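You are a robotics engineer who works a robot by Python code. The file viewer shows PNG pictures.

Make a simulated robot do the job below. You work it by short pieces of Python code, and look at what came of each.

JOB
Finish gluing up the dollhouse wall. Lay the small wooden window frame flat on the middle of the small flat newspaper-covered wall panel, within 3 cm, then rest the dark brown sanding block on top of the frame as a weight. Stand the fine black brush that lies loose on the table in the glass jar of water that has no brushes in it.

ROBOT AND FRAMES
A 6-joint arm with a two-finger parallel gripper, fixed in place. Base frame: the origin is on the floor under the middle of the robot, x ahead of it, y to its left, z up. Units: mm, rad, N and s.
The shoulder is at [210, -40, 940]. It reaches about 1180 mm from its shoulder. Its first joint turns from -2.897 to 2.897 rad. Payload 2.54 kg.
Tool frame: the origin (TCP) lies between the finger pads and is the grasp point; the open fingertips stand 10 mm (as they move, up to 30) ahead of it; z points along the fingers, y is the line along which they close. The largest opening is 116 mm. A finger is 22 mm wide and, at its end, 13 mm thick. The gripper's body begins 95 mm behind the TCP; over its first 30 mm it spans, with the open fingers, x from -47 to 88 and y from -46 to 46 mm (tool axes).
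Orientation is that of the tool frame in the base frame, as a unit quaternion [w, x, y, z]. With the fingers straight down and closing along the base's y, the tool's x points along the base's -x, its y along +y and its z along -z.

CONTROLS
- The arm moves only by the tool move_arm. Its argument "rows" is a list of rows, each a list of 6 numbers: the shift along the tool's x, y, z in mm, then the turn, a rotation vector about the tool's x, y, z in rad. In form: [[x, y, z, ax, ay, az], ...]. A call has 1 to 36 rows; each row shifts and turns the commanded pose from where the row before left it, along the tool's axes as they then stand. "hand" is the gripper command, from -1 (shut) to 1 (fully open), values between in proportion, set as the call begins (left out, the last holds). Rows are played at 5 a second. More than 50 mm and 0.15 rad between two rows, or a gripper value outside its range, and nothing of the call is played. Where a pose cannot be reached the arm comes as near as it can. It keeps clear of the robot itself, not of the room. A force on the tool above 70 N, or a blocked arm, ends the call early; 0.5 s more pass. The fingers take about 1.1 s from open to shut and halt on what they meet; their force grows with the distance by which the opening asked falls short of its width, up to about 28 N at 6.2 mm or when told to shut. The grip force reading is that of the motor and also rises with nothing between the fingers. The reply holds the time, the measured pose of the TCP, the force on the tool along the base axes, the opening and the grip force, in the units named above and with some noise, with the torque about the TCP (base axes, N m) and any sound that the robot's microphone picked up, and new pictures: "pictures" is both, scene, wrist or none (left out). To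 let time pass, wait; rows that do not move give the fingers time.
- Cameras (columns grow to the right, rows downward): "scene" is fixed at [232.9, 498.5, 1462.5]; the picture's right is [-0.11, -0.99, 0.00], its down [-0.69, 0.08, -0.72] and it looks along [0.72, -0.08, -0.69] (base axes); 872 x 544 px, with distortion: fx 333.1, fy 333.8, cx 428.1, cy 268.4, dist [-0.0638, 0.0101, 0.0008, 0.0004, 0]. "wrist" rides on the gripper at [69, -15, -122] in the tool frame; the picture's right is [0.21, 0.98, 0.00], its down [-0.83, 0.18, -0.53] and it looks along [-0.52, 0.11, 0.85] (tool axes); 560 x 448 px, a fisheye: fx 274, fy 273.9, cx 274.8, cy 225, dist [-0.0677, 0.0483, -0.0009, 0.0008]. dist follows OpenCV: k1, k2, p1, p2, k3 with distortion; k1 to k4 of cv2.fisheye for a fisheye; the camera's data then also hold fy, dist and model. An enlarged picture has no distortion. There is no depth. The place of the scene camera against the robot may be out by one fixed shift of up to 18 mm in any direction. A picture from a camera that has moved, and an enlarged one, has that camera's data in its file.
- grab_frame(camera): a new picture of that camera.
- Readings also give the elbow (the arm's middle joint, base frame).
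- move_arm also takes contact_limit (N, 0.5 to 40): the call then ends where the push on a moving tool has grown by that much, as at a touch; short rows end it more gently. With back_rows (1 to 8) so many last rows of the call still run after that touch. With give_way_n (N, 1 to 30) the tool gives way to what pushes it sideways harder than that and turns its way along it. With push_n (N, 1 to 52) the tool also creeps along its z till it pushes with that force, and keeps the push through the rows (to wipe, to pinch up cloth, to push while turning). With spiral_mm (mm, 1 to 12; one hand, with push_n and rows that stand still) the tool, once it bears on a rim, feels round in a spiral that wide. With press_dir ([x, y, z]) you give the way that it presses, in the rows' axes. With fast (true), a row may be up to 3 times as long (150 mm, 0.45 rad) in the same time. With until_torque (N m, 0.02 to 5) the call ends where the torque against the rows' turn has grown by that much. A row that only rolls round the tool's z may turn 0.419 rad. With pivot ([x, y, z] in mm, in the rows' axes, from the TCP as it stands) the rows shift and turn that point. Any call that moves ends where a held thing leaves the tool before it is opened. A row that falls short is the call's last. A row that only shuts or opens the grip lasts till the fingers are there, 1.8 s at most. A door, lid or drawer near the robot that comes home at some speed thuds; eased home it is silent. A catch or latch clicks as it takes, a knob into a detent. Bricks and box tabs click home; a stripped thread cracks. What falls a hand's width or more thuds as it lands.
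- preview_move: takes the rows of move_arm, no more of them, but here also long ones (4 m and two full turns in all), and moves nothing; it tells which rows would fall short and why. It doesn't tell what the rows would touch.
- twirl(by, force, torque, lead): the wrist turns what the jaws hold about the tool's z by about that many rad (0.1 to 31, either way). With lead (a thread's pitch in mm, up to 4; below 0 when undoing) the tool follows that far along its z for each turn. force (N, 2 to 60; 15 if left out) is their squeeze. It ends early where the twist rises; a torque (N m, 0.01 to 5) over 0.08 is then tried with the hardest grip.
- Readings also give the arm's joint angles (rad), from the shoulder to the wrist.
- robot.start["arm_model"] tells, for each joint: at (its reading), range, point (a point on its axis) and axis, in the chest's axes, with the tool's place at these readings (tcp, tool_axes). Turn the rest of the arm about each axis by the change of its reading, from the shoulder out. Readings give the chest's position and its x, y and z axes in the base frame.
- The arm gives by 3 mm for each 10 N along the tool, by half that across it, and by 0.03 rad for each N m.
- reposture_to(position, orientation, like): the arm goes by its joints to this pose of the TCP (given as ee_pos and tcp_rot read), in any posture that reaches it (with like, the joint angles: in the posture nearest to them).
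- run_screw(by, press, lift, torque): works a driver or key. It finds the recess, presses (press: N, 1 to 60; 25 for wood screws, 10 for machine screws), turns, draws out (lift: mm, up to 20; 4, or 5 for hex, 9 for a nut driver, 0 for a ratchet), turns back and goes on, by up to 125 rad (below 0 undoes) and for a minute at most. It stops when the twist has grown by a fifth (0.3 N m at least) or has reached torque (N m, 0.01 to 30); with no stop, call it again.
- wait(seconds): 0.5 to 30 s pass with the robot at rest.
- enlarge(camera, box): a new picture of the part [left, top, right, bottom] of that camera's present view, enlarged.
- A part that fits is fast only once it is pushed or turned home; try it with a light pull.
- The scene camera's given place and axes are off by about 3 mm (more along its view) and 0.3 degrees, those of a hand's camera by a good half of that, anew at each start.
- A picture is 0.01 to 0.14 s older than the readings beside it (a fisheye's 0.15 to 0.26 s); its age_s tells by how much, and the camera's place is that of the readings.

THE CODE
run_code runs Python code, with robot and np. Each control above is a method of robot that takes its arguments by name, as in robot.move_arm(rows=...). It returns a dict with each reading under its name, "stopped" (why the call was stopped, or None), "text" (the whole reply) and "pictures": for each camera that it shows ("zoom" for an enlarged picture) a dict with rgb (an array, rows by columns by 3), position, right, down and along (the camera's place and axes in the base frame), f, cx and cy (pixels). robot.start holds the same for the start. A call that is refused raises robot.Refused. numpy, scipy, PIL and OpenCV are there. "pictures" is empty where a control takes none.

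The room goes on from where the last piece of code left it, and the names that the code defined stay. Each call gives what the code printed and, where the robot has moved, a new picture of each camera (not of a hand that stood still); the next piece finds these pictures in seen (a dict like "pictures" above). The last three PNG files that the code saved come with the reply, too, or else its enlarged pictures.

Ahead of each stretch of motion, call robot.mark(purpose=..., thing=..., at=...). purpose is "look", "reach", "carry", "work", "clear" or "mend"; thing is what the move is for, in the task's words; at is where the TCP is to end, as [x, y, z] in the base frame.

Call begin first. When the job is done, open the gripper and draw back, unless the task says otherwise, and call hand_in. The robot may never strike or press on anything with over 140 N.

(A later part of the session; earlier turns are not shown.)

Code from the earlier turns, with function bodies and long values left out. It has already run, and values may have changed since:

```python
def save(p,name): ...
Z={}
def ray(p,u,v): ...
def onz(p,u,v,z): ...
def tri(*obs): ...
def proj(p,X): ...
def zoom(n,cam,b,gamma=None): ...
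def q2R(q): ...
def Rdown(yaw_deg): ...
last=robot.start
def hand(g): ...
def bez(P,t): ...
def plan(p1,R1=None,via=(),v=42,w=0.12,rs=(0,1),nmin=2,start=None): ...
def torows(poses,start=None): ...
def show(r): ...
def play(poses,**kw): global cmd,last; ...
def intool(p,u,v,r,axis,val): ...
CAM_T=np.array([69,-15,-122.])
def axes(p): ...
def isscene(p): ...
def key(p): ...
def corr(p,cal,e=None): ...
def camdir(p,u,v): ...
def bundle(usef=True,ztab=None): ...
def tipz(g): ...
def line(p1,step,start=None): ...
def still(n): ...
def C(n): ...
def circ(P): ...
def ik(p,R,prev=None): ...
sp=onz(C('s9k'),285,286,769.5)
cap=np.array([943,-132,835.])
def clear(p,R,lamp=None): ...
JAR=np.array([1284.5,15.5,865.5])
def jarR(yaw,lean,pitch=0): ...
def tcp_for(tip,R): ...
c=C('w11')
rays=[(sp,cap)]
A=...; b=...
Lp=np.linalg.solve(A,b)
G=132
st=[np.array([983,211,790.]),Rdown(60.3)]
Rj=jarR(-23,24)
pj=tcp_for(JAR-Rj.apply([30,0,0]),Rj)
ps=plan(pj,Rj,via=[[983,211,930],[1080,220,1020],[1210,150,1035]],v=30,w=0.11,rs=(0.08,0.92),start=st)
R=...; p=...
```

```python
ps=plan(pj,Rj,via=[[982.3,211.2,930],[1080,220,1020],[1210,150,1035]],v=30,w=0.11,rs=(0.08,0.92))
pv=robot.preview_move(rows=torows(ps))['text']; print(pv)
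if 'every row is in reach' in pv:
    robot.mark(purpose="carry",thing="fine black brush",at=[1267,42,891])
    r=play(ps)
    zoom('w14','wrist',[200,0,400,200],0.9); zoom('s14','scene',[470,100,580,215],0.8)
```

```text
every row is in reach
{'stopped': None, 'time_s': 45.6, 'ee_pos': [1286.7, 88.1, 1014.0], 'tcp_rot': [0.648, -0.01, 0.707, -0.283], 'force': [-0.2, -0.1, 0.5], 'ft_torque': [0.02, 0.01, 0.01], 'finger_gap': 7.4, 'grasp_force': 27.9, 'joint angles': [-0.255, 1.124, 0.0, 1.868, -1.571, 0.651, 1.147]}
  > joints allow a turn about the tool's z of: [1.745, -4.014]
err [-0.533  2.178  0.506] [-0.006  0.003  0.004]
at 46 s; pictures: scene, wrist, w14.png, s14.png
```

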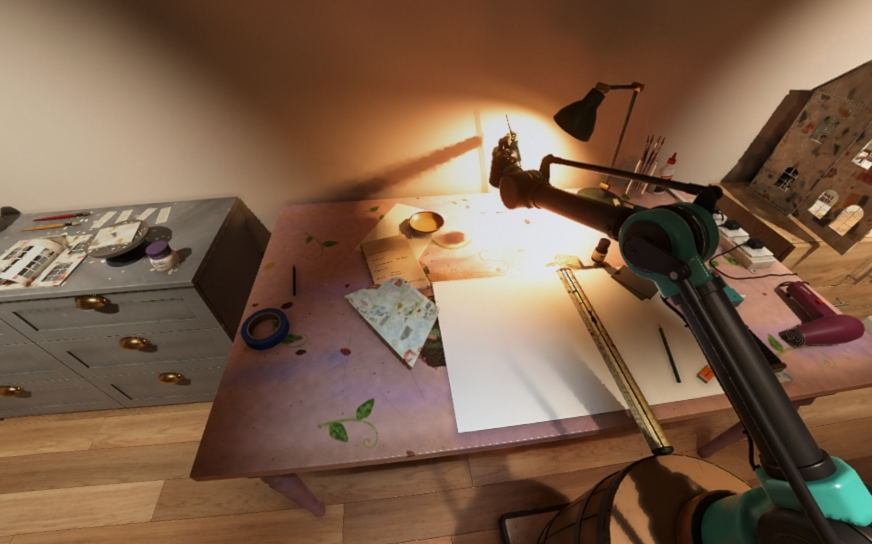

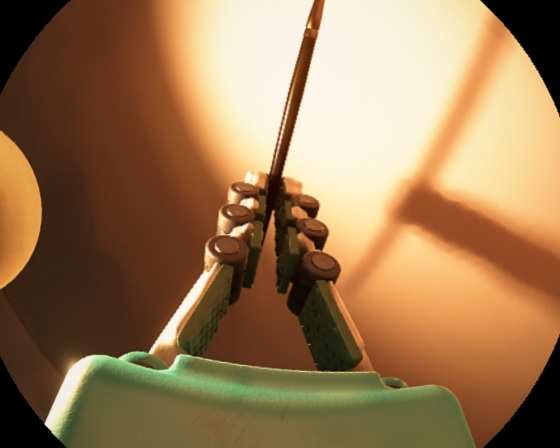

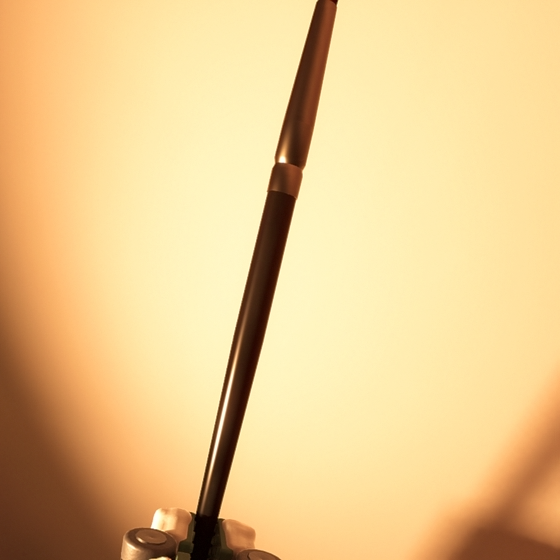

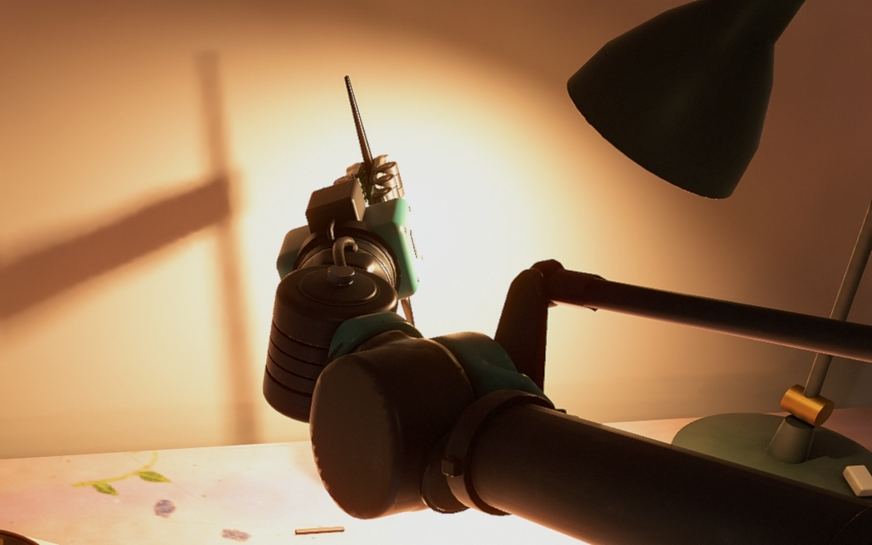

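```python
L14=last
zoom('s14b','scene',[490,108,535,175],0.7); zoom('w14b','wrist',[280,0,350,60],0.9)
R=q2R(last['tcp_rot']); p=(np.array(last['ee_pos'])+Z['w14']['position']-R.apply(CAM_T))/2; print(p)
for nm,l in dict(end=[-73,0,26.5],fer=[94,0,25.3],tip=[132,0,24.7]).items():
    P=p+R.apply(l); print(nm,P.round(1),proj(C('s14'),P),proj(C('s14b'),P),proj(C('w14'),P))
print('jar',proj(C('s14b'),JAR))
print(intool(C('w14'),281,194,last,0,94),intool(C('w14'),281,194,last,2,25.3),intool(C('w14'),211,510,last,2,25.3))
```

```text
[1287.204   87.568 1014.222]
end [1323.3  105.1 1080.7] [347.673  75.988] [389.766  56.235] [162.433 702.628]
fer [1295.5   42.   928.6] [404.781 293.477] [487.763 429.44 ] [284.605 187.577]
tip [1288.9   27.7  894. ] [416.52  338.503] [507.906 506.704] [345.49  -68.421]
jar [524.238 567.167]
[94.    -0.097 34.199] [92.541 -0.883 25.3  ] [13.789  0.422 25.3  ]
at 46 s; pictures: s14b.png, w14b.png
```

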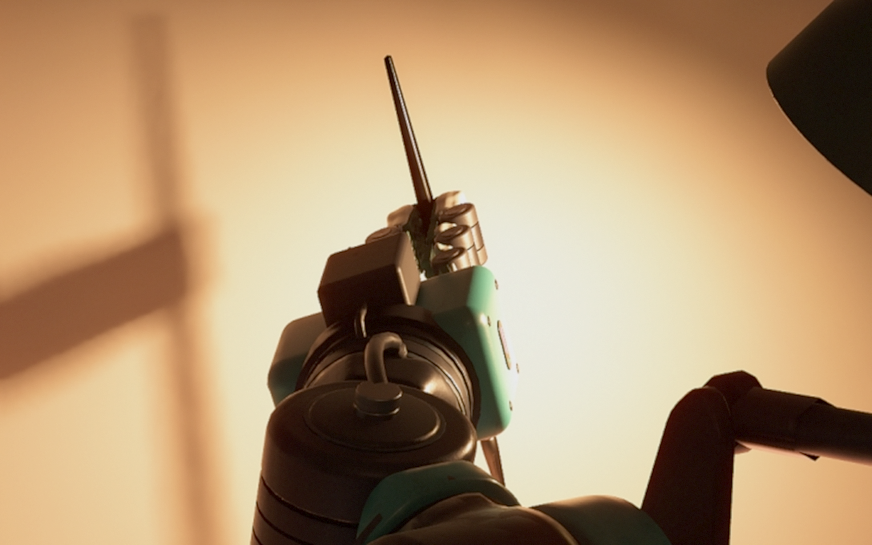

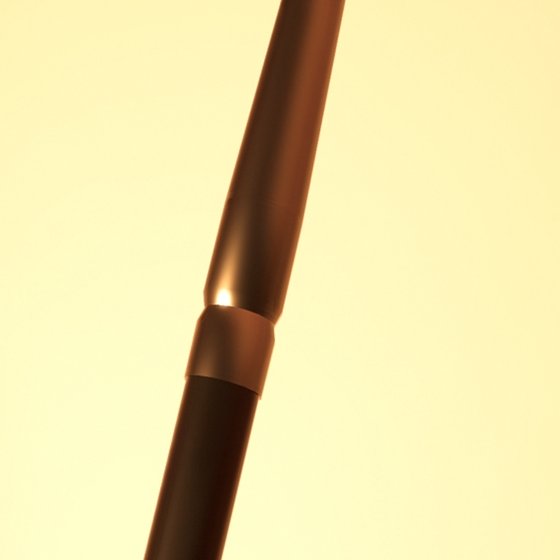

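```python
u=np.array([np.sin(np.radians(23)),np.cos(np.radians(23)),0]); Rf=jarR(-23,20)
def tipat(lat,z): return np.r_[JAR[:2],z]+lat*u-[0,1,0]
pm=tcp_for(tipat(-16,788),Rf); pf=tcp_for(tipat(-18,768),Rf)
ps=plan(pm,Rf,via=[tcp_for(tipat(-10,835),jarR(-23,22))],v=18)
for p,R in ps+[(pf,Rf)]:
    t=p+R.apply([G,0,25]); a=R.apply([-1,0,0]); rimp=t+a*(865.5-t[2])/a[2]; print(p.round(),(t-JAR).round(),np.linalg.norm(rimp-JAR).round(1),ik(p,R)[0].round(2))
robot.mark(purpose="carry",thing="fine black brush",at=[float(x) for x in pf.round()])
r=play(ps)
if not r['stopped'] and np.linalg.norm(r['force'])<2:
    r=play(line(pf,3),contact_limit=1.5)
zoom('s15','scene',[480,145,560,220],0.8); zoom('w15','wrist',[200,0,400,200],0.9)
```

```text
[1287.   84. 1010.] [ 4. 10. 24.] 0.2 [-0.25  1.13  1.88 -1.57  0.66  1.15]
[1285.   81. 1001.] [ 3.  7. 15.] 0.9 [-0.25  1.13  1.9  -1.57  0.65  1.16]
[1283.   75.  987.] [1. 2. 0.] 2.0 [-0.24  1.13  1.93 -1.57  0.65  1.17]
[1280.   69.  972.] [ -1.  -3. -16.] 3.4 [-0.24  1.14  1.97 -1.57  0.64  1.18]
[1278.   63.  956.] [ -3.  -7. -32.] 5.1 [-0.23  1.15  2.   -1.57  0.63  1.19]
[1276.   58.  940.] [ -4. -11. -49.] 7.0 [-0.23  1.16  2.03 -1.57  0.63  1.2 ]
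[1274.   54.  925.] [ -5. -14. -64.] 9.1 [-0.22  1.18  2.06 -1.57  0.63  1.21]
[1273.   52.  916.] [ -6. -15. -74.] 10.6 [-0.22  1.19  2.08 -1.57  0.62  1.22]
[1273.   51.  912.] [ -6. -16. -78.] 11.3 [-0.22  1.19  2.08 -1.57  0.62  1.22]
[1272.   49.  892.] [ -7. -18. -98.] 16.6 [-0.22  1.22  2.11 -1.57  0.62  1.22]
{'stopped': None, 'time_s': 47.8, 'ee_pos': [1273.3, 53.7, 912.9], 'tcp_rot': [0.658, 0.017, 0.707, -0.259], 'force': [0.7, 0.0, -1.0], 'ft_torque': [0.01, 0.0, -0.02], 'finger_gap': 7.4, 'grasp_force': 27.8, 'joint angles': [-0.222, 1.187, 0.0, 2.082, -1.573, 0.62, 1.222]}
  > joints allow a turn about the tool's z of: [1.745, -4.189]
err [0.424 2.602 0.861] [-0.002  0.001  0.002]
{'stopped': None, 'time_s': 49.6, 'ee_pos': [1273.0, 52.6, 892.8], 'tcp_rot': [0.658, 0.016, 0.707, -0.258], 'force': [0.4, 0.6, -0.5], 'ft_torque': [-0.02, 0.0, 0.0], 'finger_gap': 7.4, 'grasp_force': 27.8, 'joint angles': [-0.22, 1.211, 0.0, 2.108, -1.573, 0.618, 1.222]}
  > joints allow a turn about the tool's z of: [1.745, -4.189]
err [0.906 3.343 0.761] [-0.002  0.001  0.005]
at 50 s; pictures: scene, wrist, s15.png, w15.png
```

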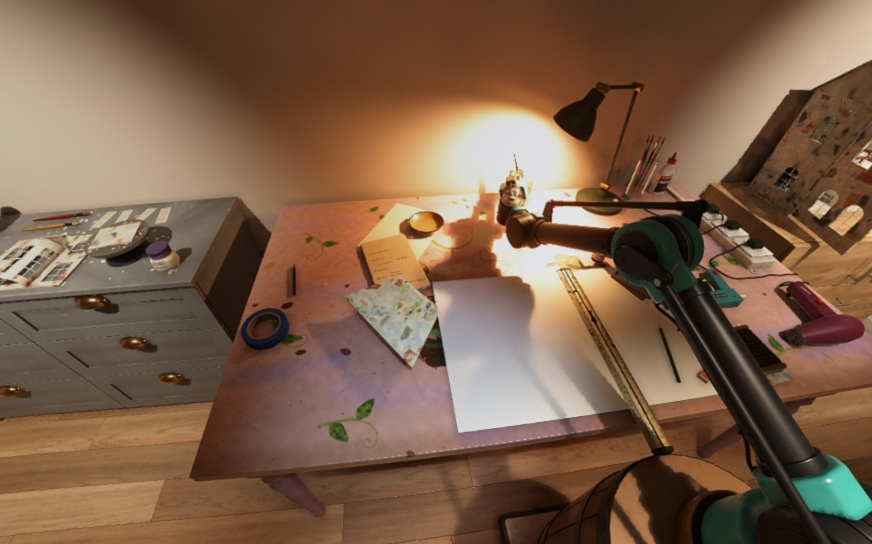

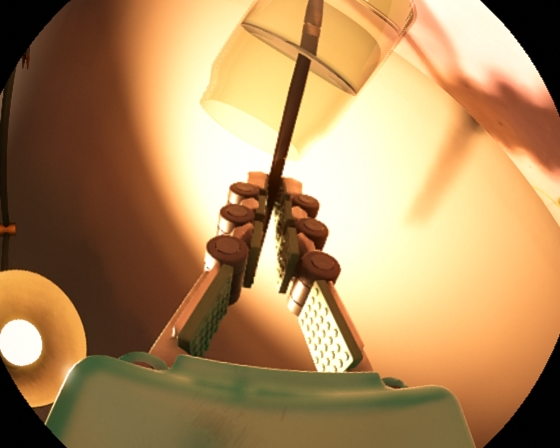

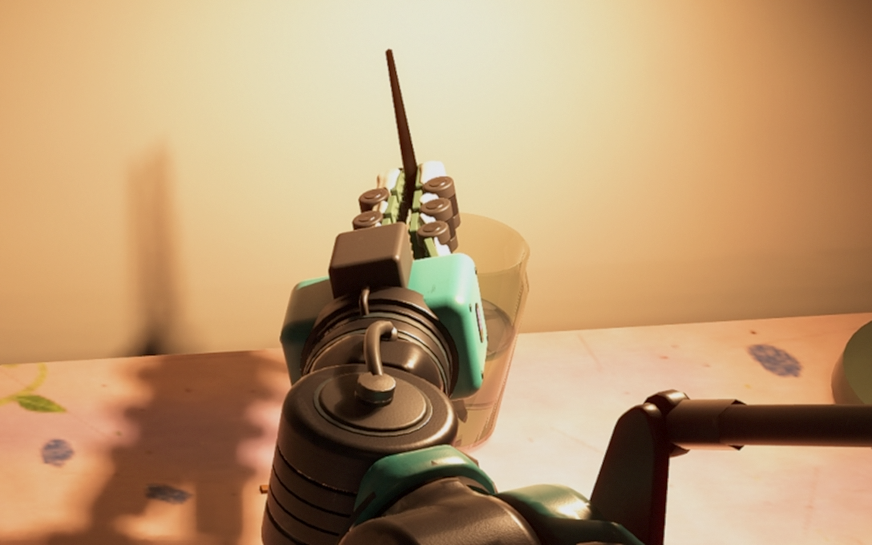

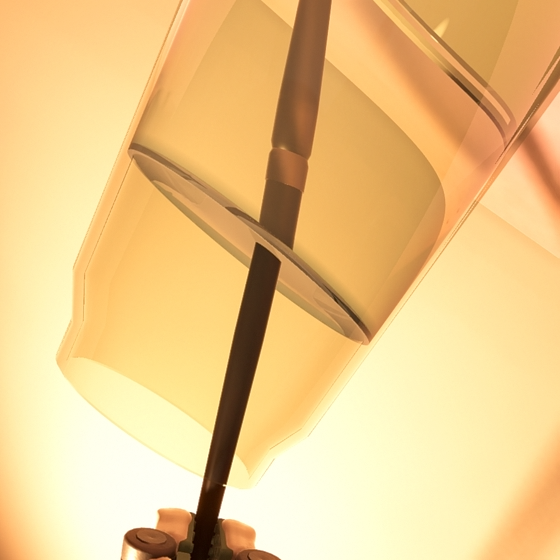

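```python
robot.mark(purpose="clear",thing="fine black brush",at=[float(x) for x in pf.round()])
r=play(still(3),hand=hand(48))
zoom('s16','scene',[480,145,560,220],0.8); zoom('w16','wrist',[170,0,420,280],0.9)
```

```text
{'stopped': None, 'time_s': 51.2, 'ee_pos': [1272.6, 52.6, 892.8], 'tcp_rot': [0.657, 0.015, 0.708, -0.26], 'force': [0.3, -0.3, -0.2], 'ft_torque': [-0.01, 0.02, 0.01], 'finger_gap': 47.6, 'grasp_force': 0.0, 'joint angles': [-0.22, 1.21, 0.0, 2.108, -1.569, 0.618, 1.216]}
  > mean force: [0.06, 0.05, 0.02]
  > joints allow a turn about the tool's z of: [1.745, -4.189]
err [0.506 3.343 0.761] [-0.005  0.005  0.003]
at 51 s; pictures: scene, wrist, s16.png, w16.png
```

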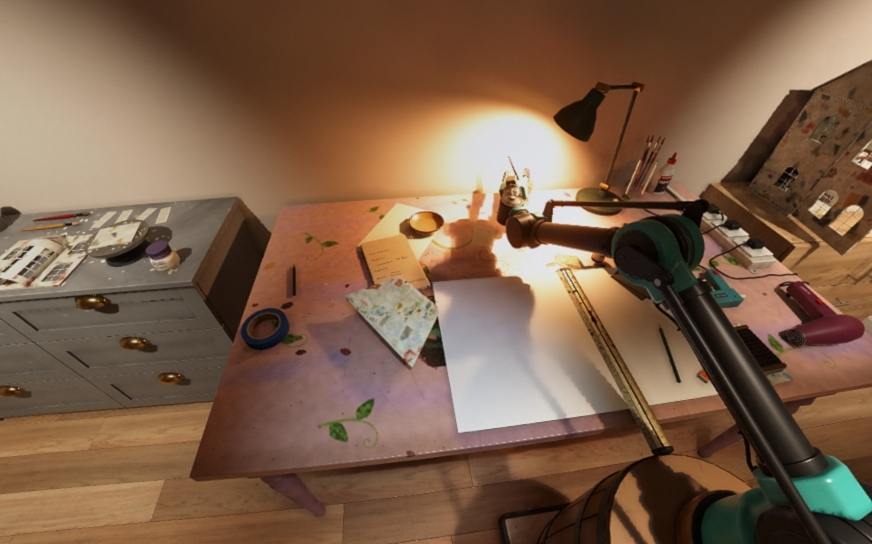

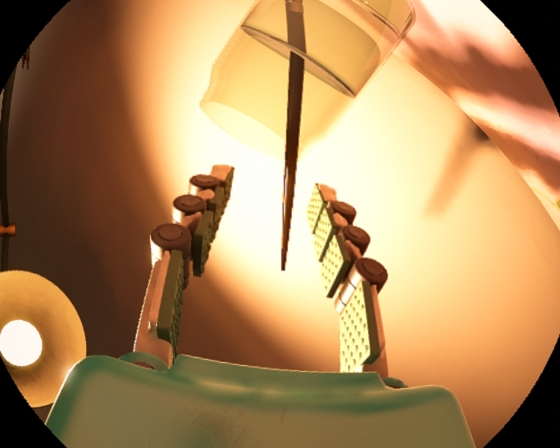

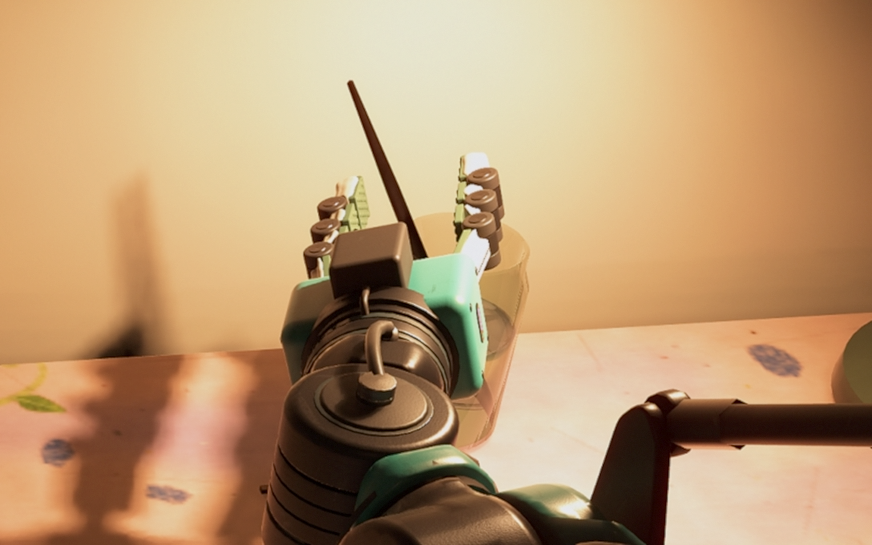

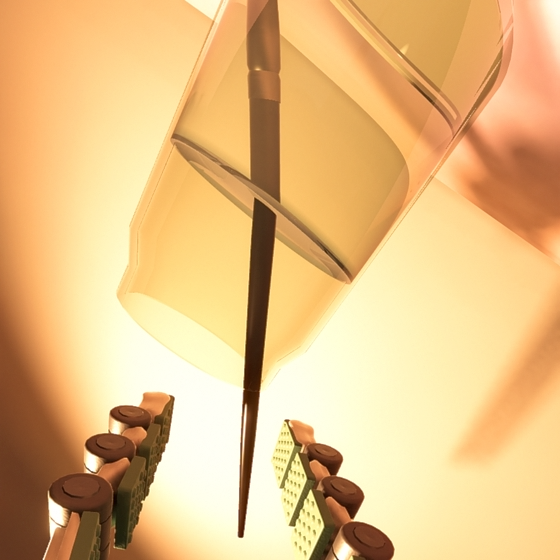

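```python
zoom('s17','scene',[700,312,796,392],0.6)
zt=Rf.apply([0,0,1]); pe=pf-190*zt+[0,0,45]
ps=plan(pe,via=[pf-70*zt+[0,0,8]],v=30)
pv=robot.preview_move(rows=torows(ps))['text']; print(pv,min(clear(p,R) for p,R in ps))
if 'every row is in reach' in pv:
    robot.mark(purpose="clear",thing="fine black brush",at=[float(x) for x in pe.round()])
    r=play(ps,hand=1)
zoom('s18','scene',[700,312,796,392],0.6); zoom('s18j','scene',[480,145,560,220],0.8)
```

```text
every row is in reach (112, 'body', 1160)
{'stopped': None, 'time_s': 54.2, 'ee_pos': [1097.5, 123.8, 937.1], 'tcp_rot': [0.659, 0.018, 0.705, -0.262], 'force': [0.2, -0.5, 0.2], 'ft_torque': [-0.02, -0.03, -0.03], 'finger_gap': 116.0, 'grasp_force': 0.0, 'joint angles': [-0.374, 0.873, 0.0, 2.388, -1.578, 0.777, 1.223]}
  > joints allow a turn about the tool's z of: [1.745, -4.189]
err [0.301 0.304 0.061] [-0.006 -0.004 -0.003]
at 54 s; pictures: scene, wrist, s17.png, s18.png, s18j.png
```

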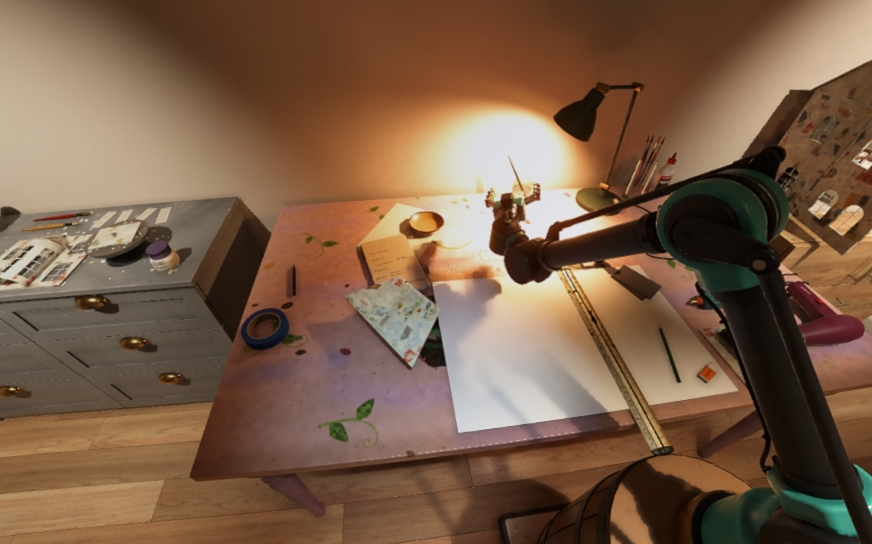

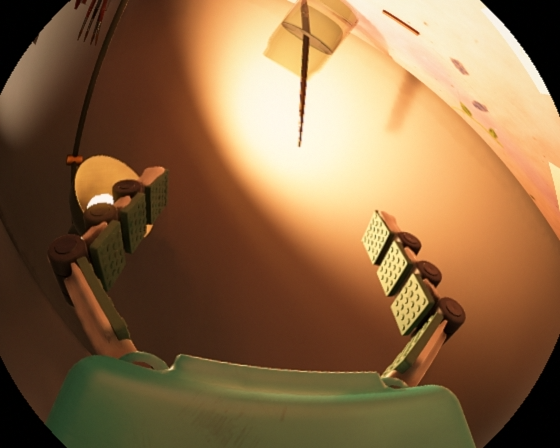

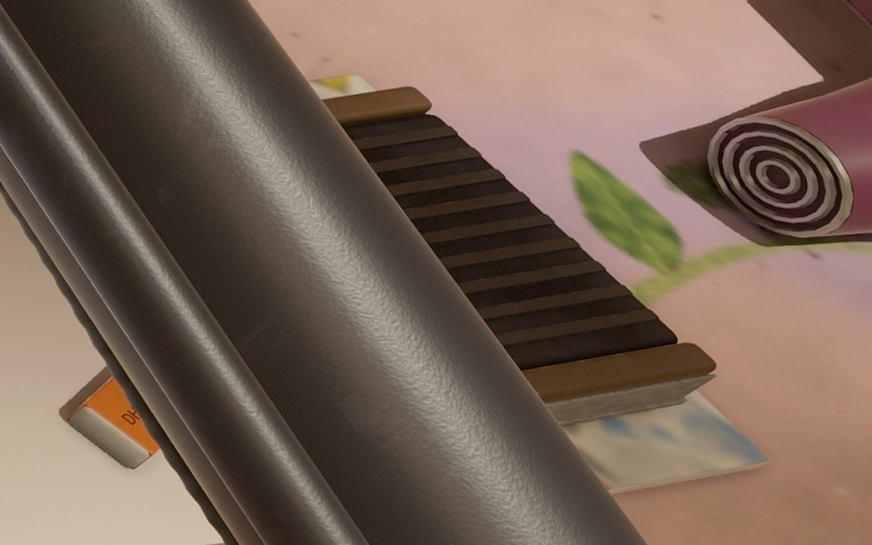

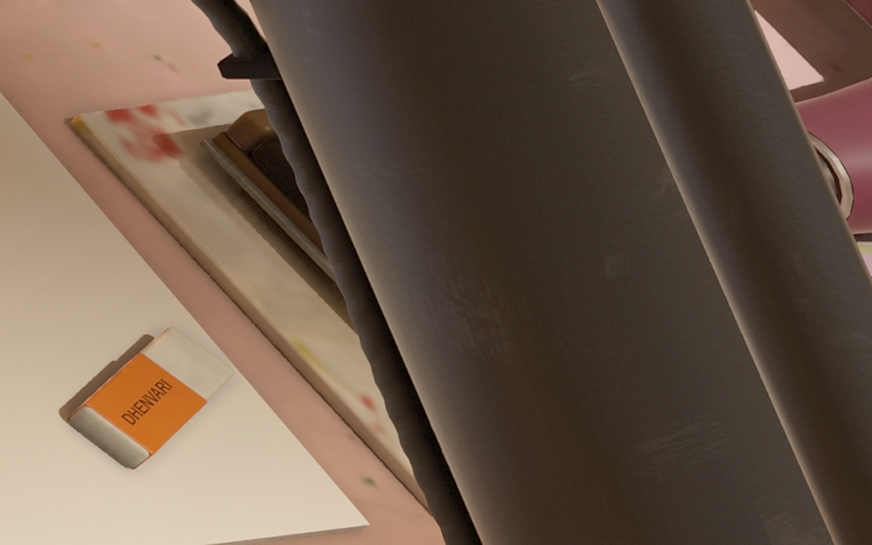

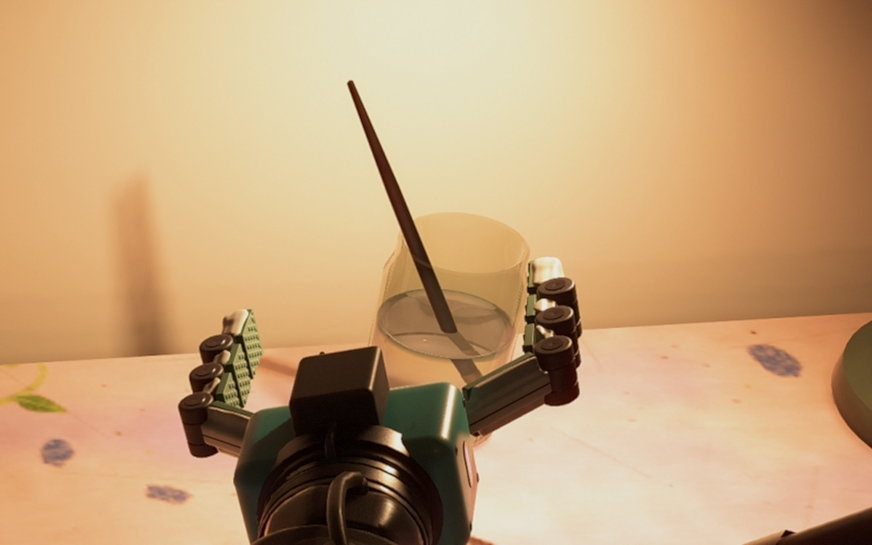

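Request:
hand_in()

```text
Handed in.
```

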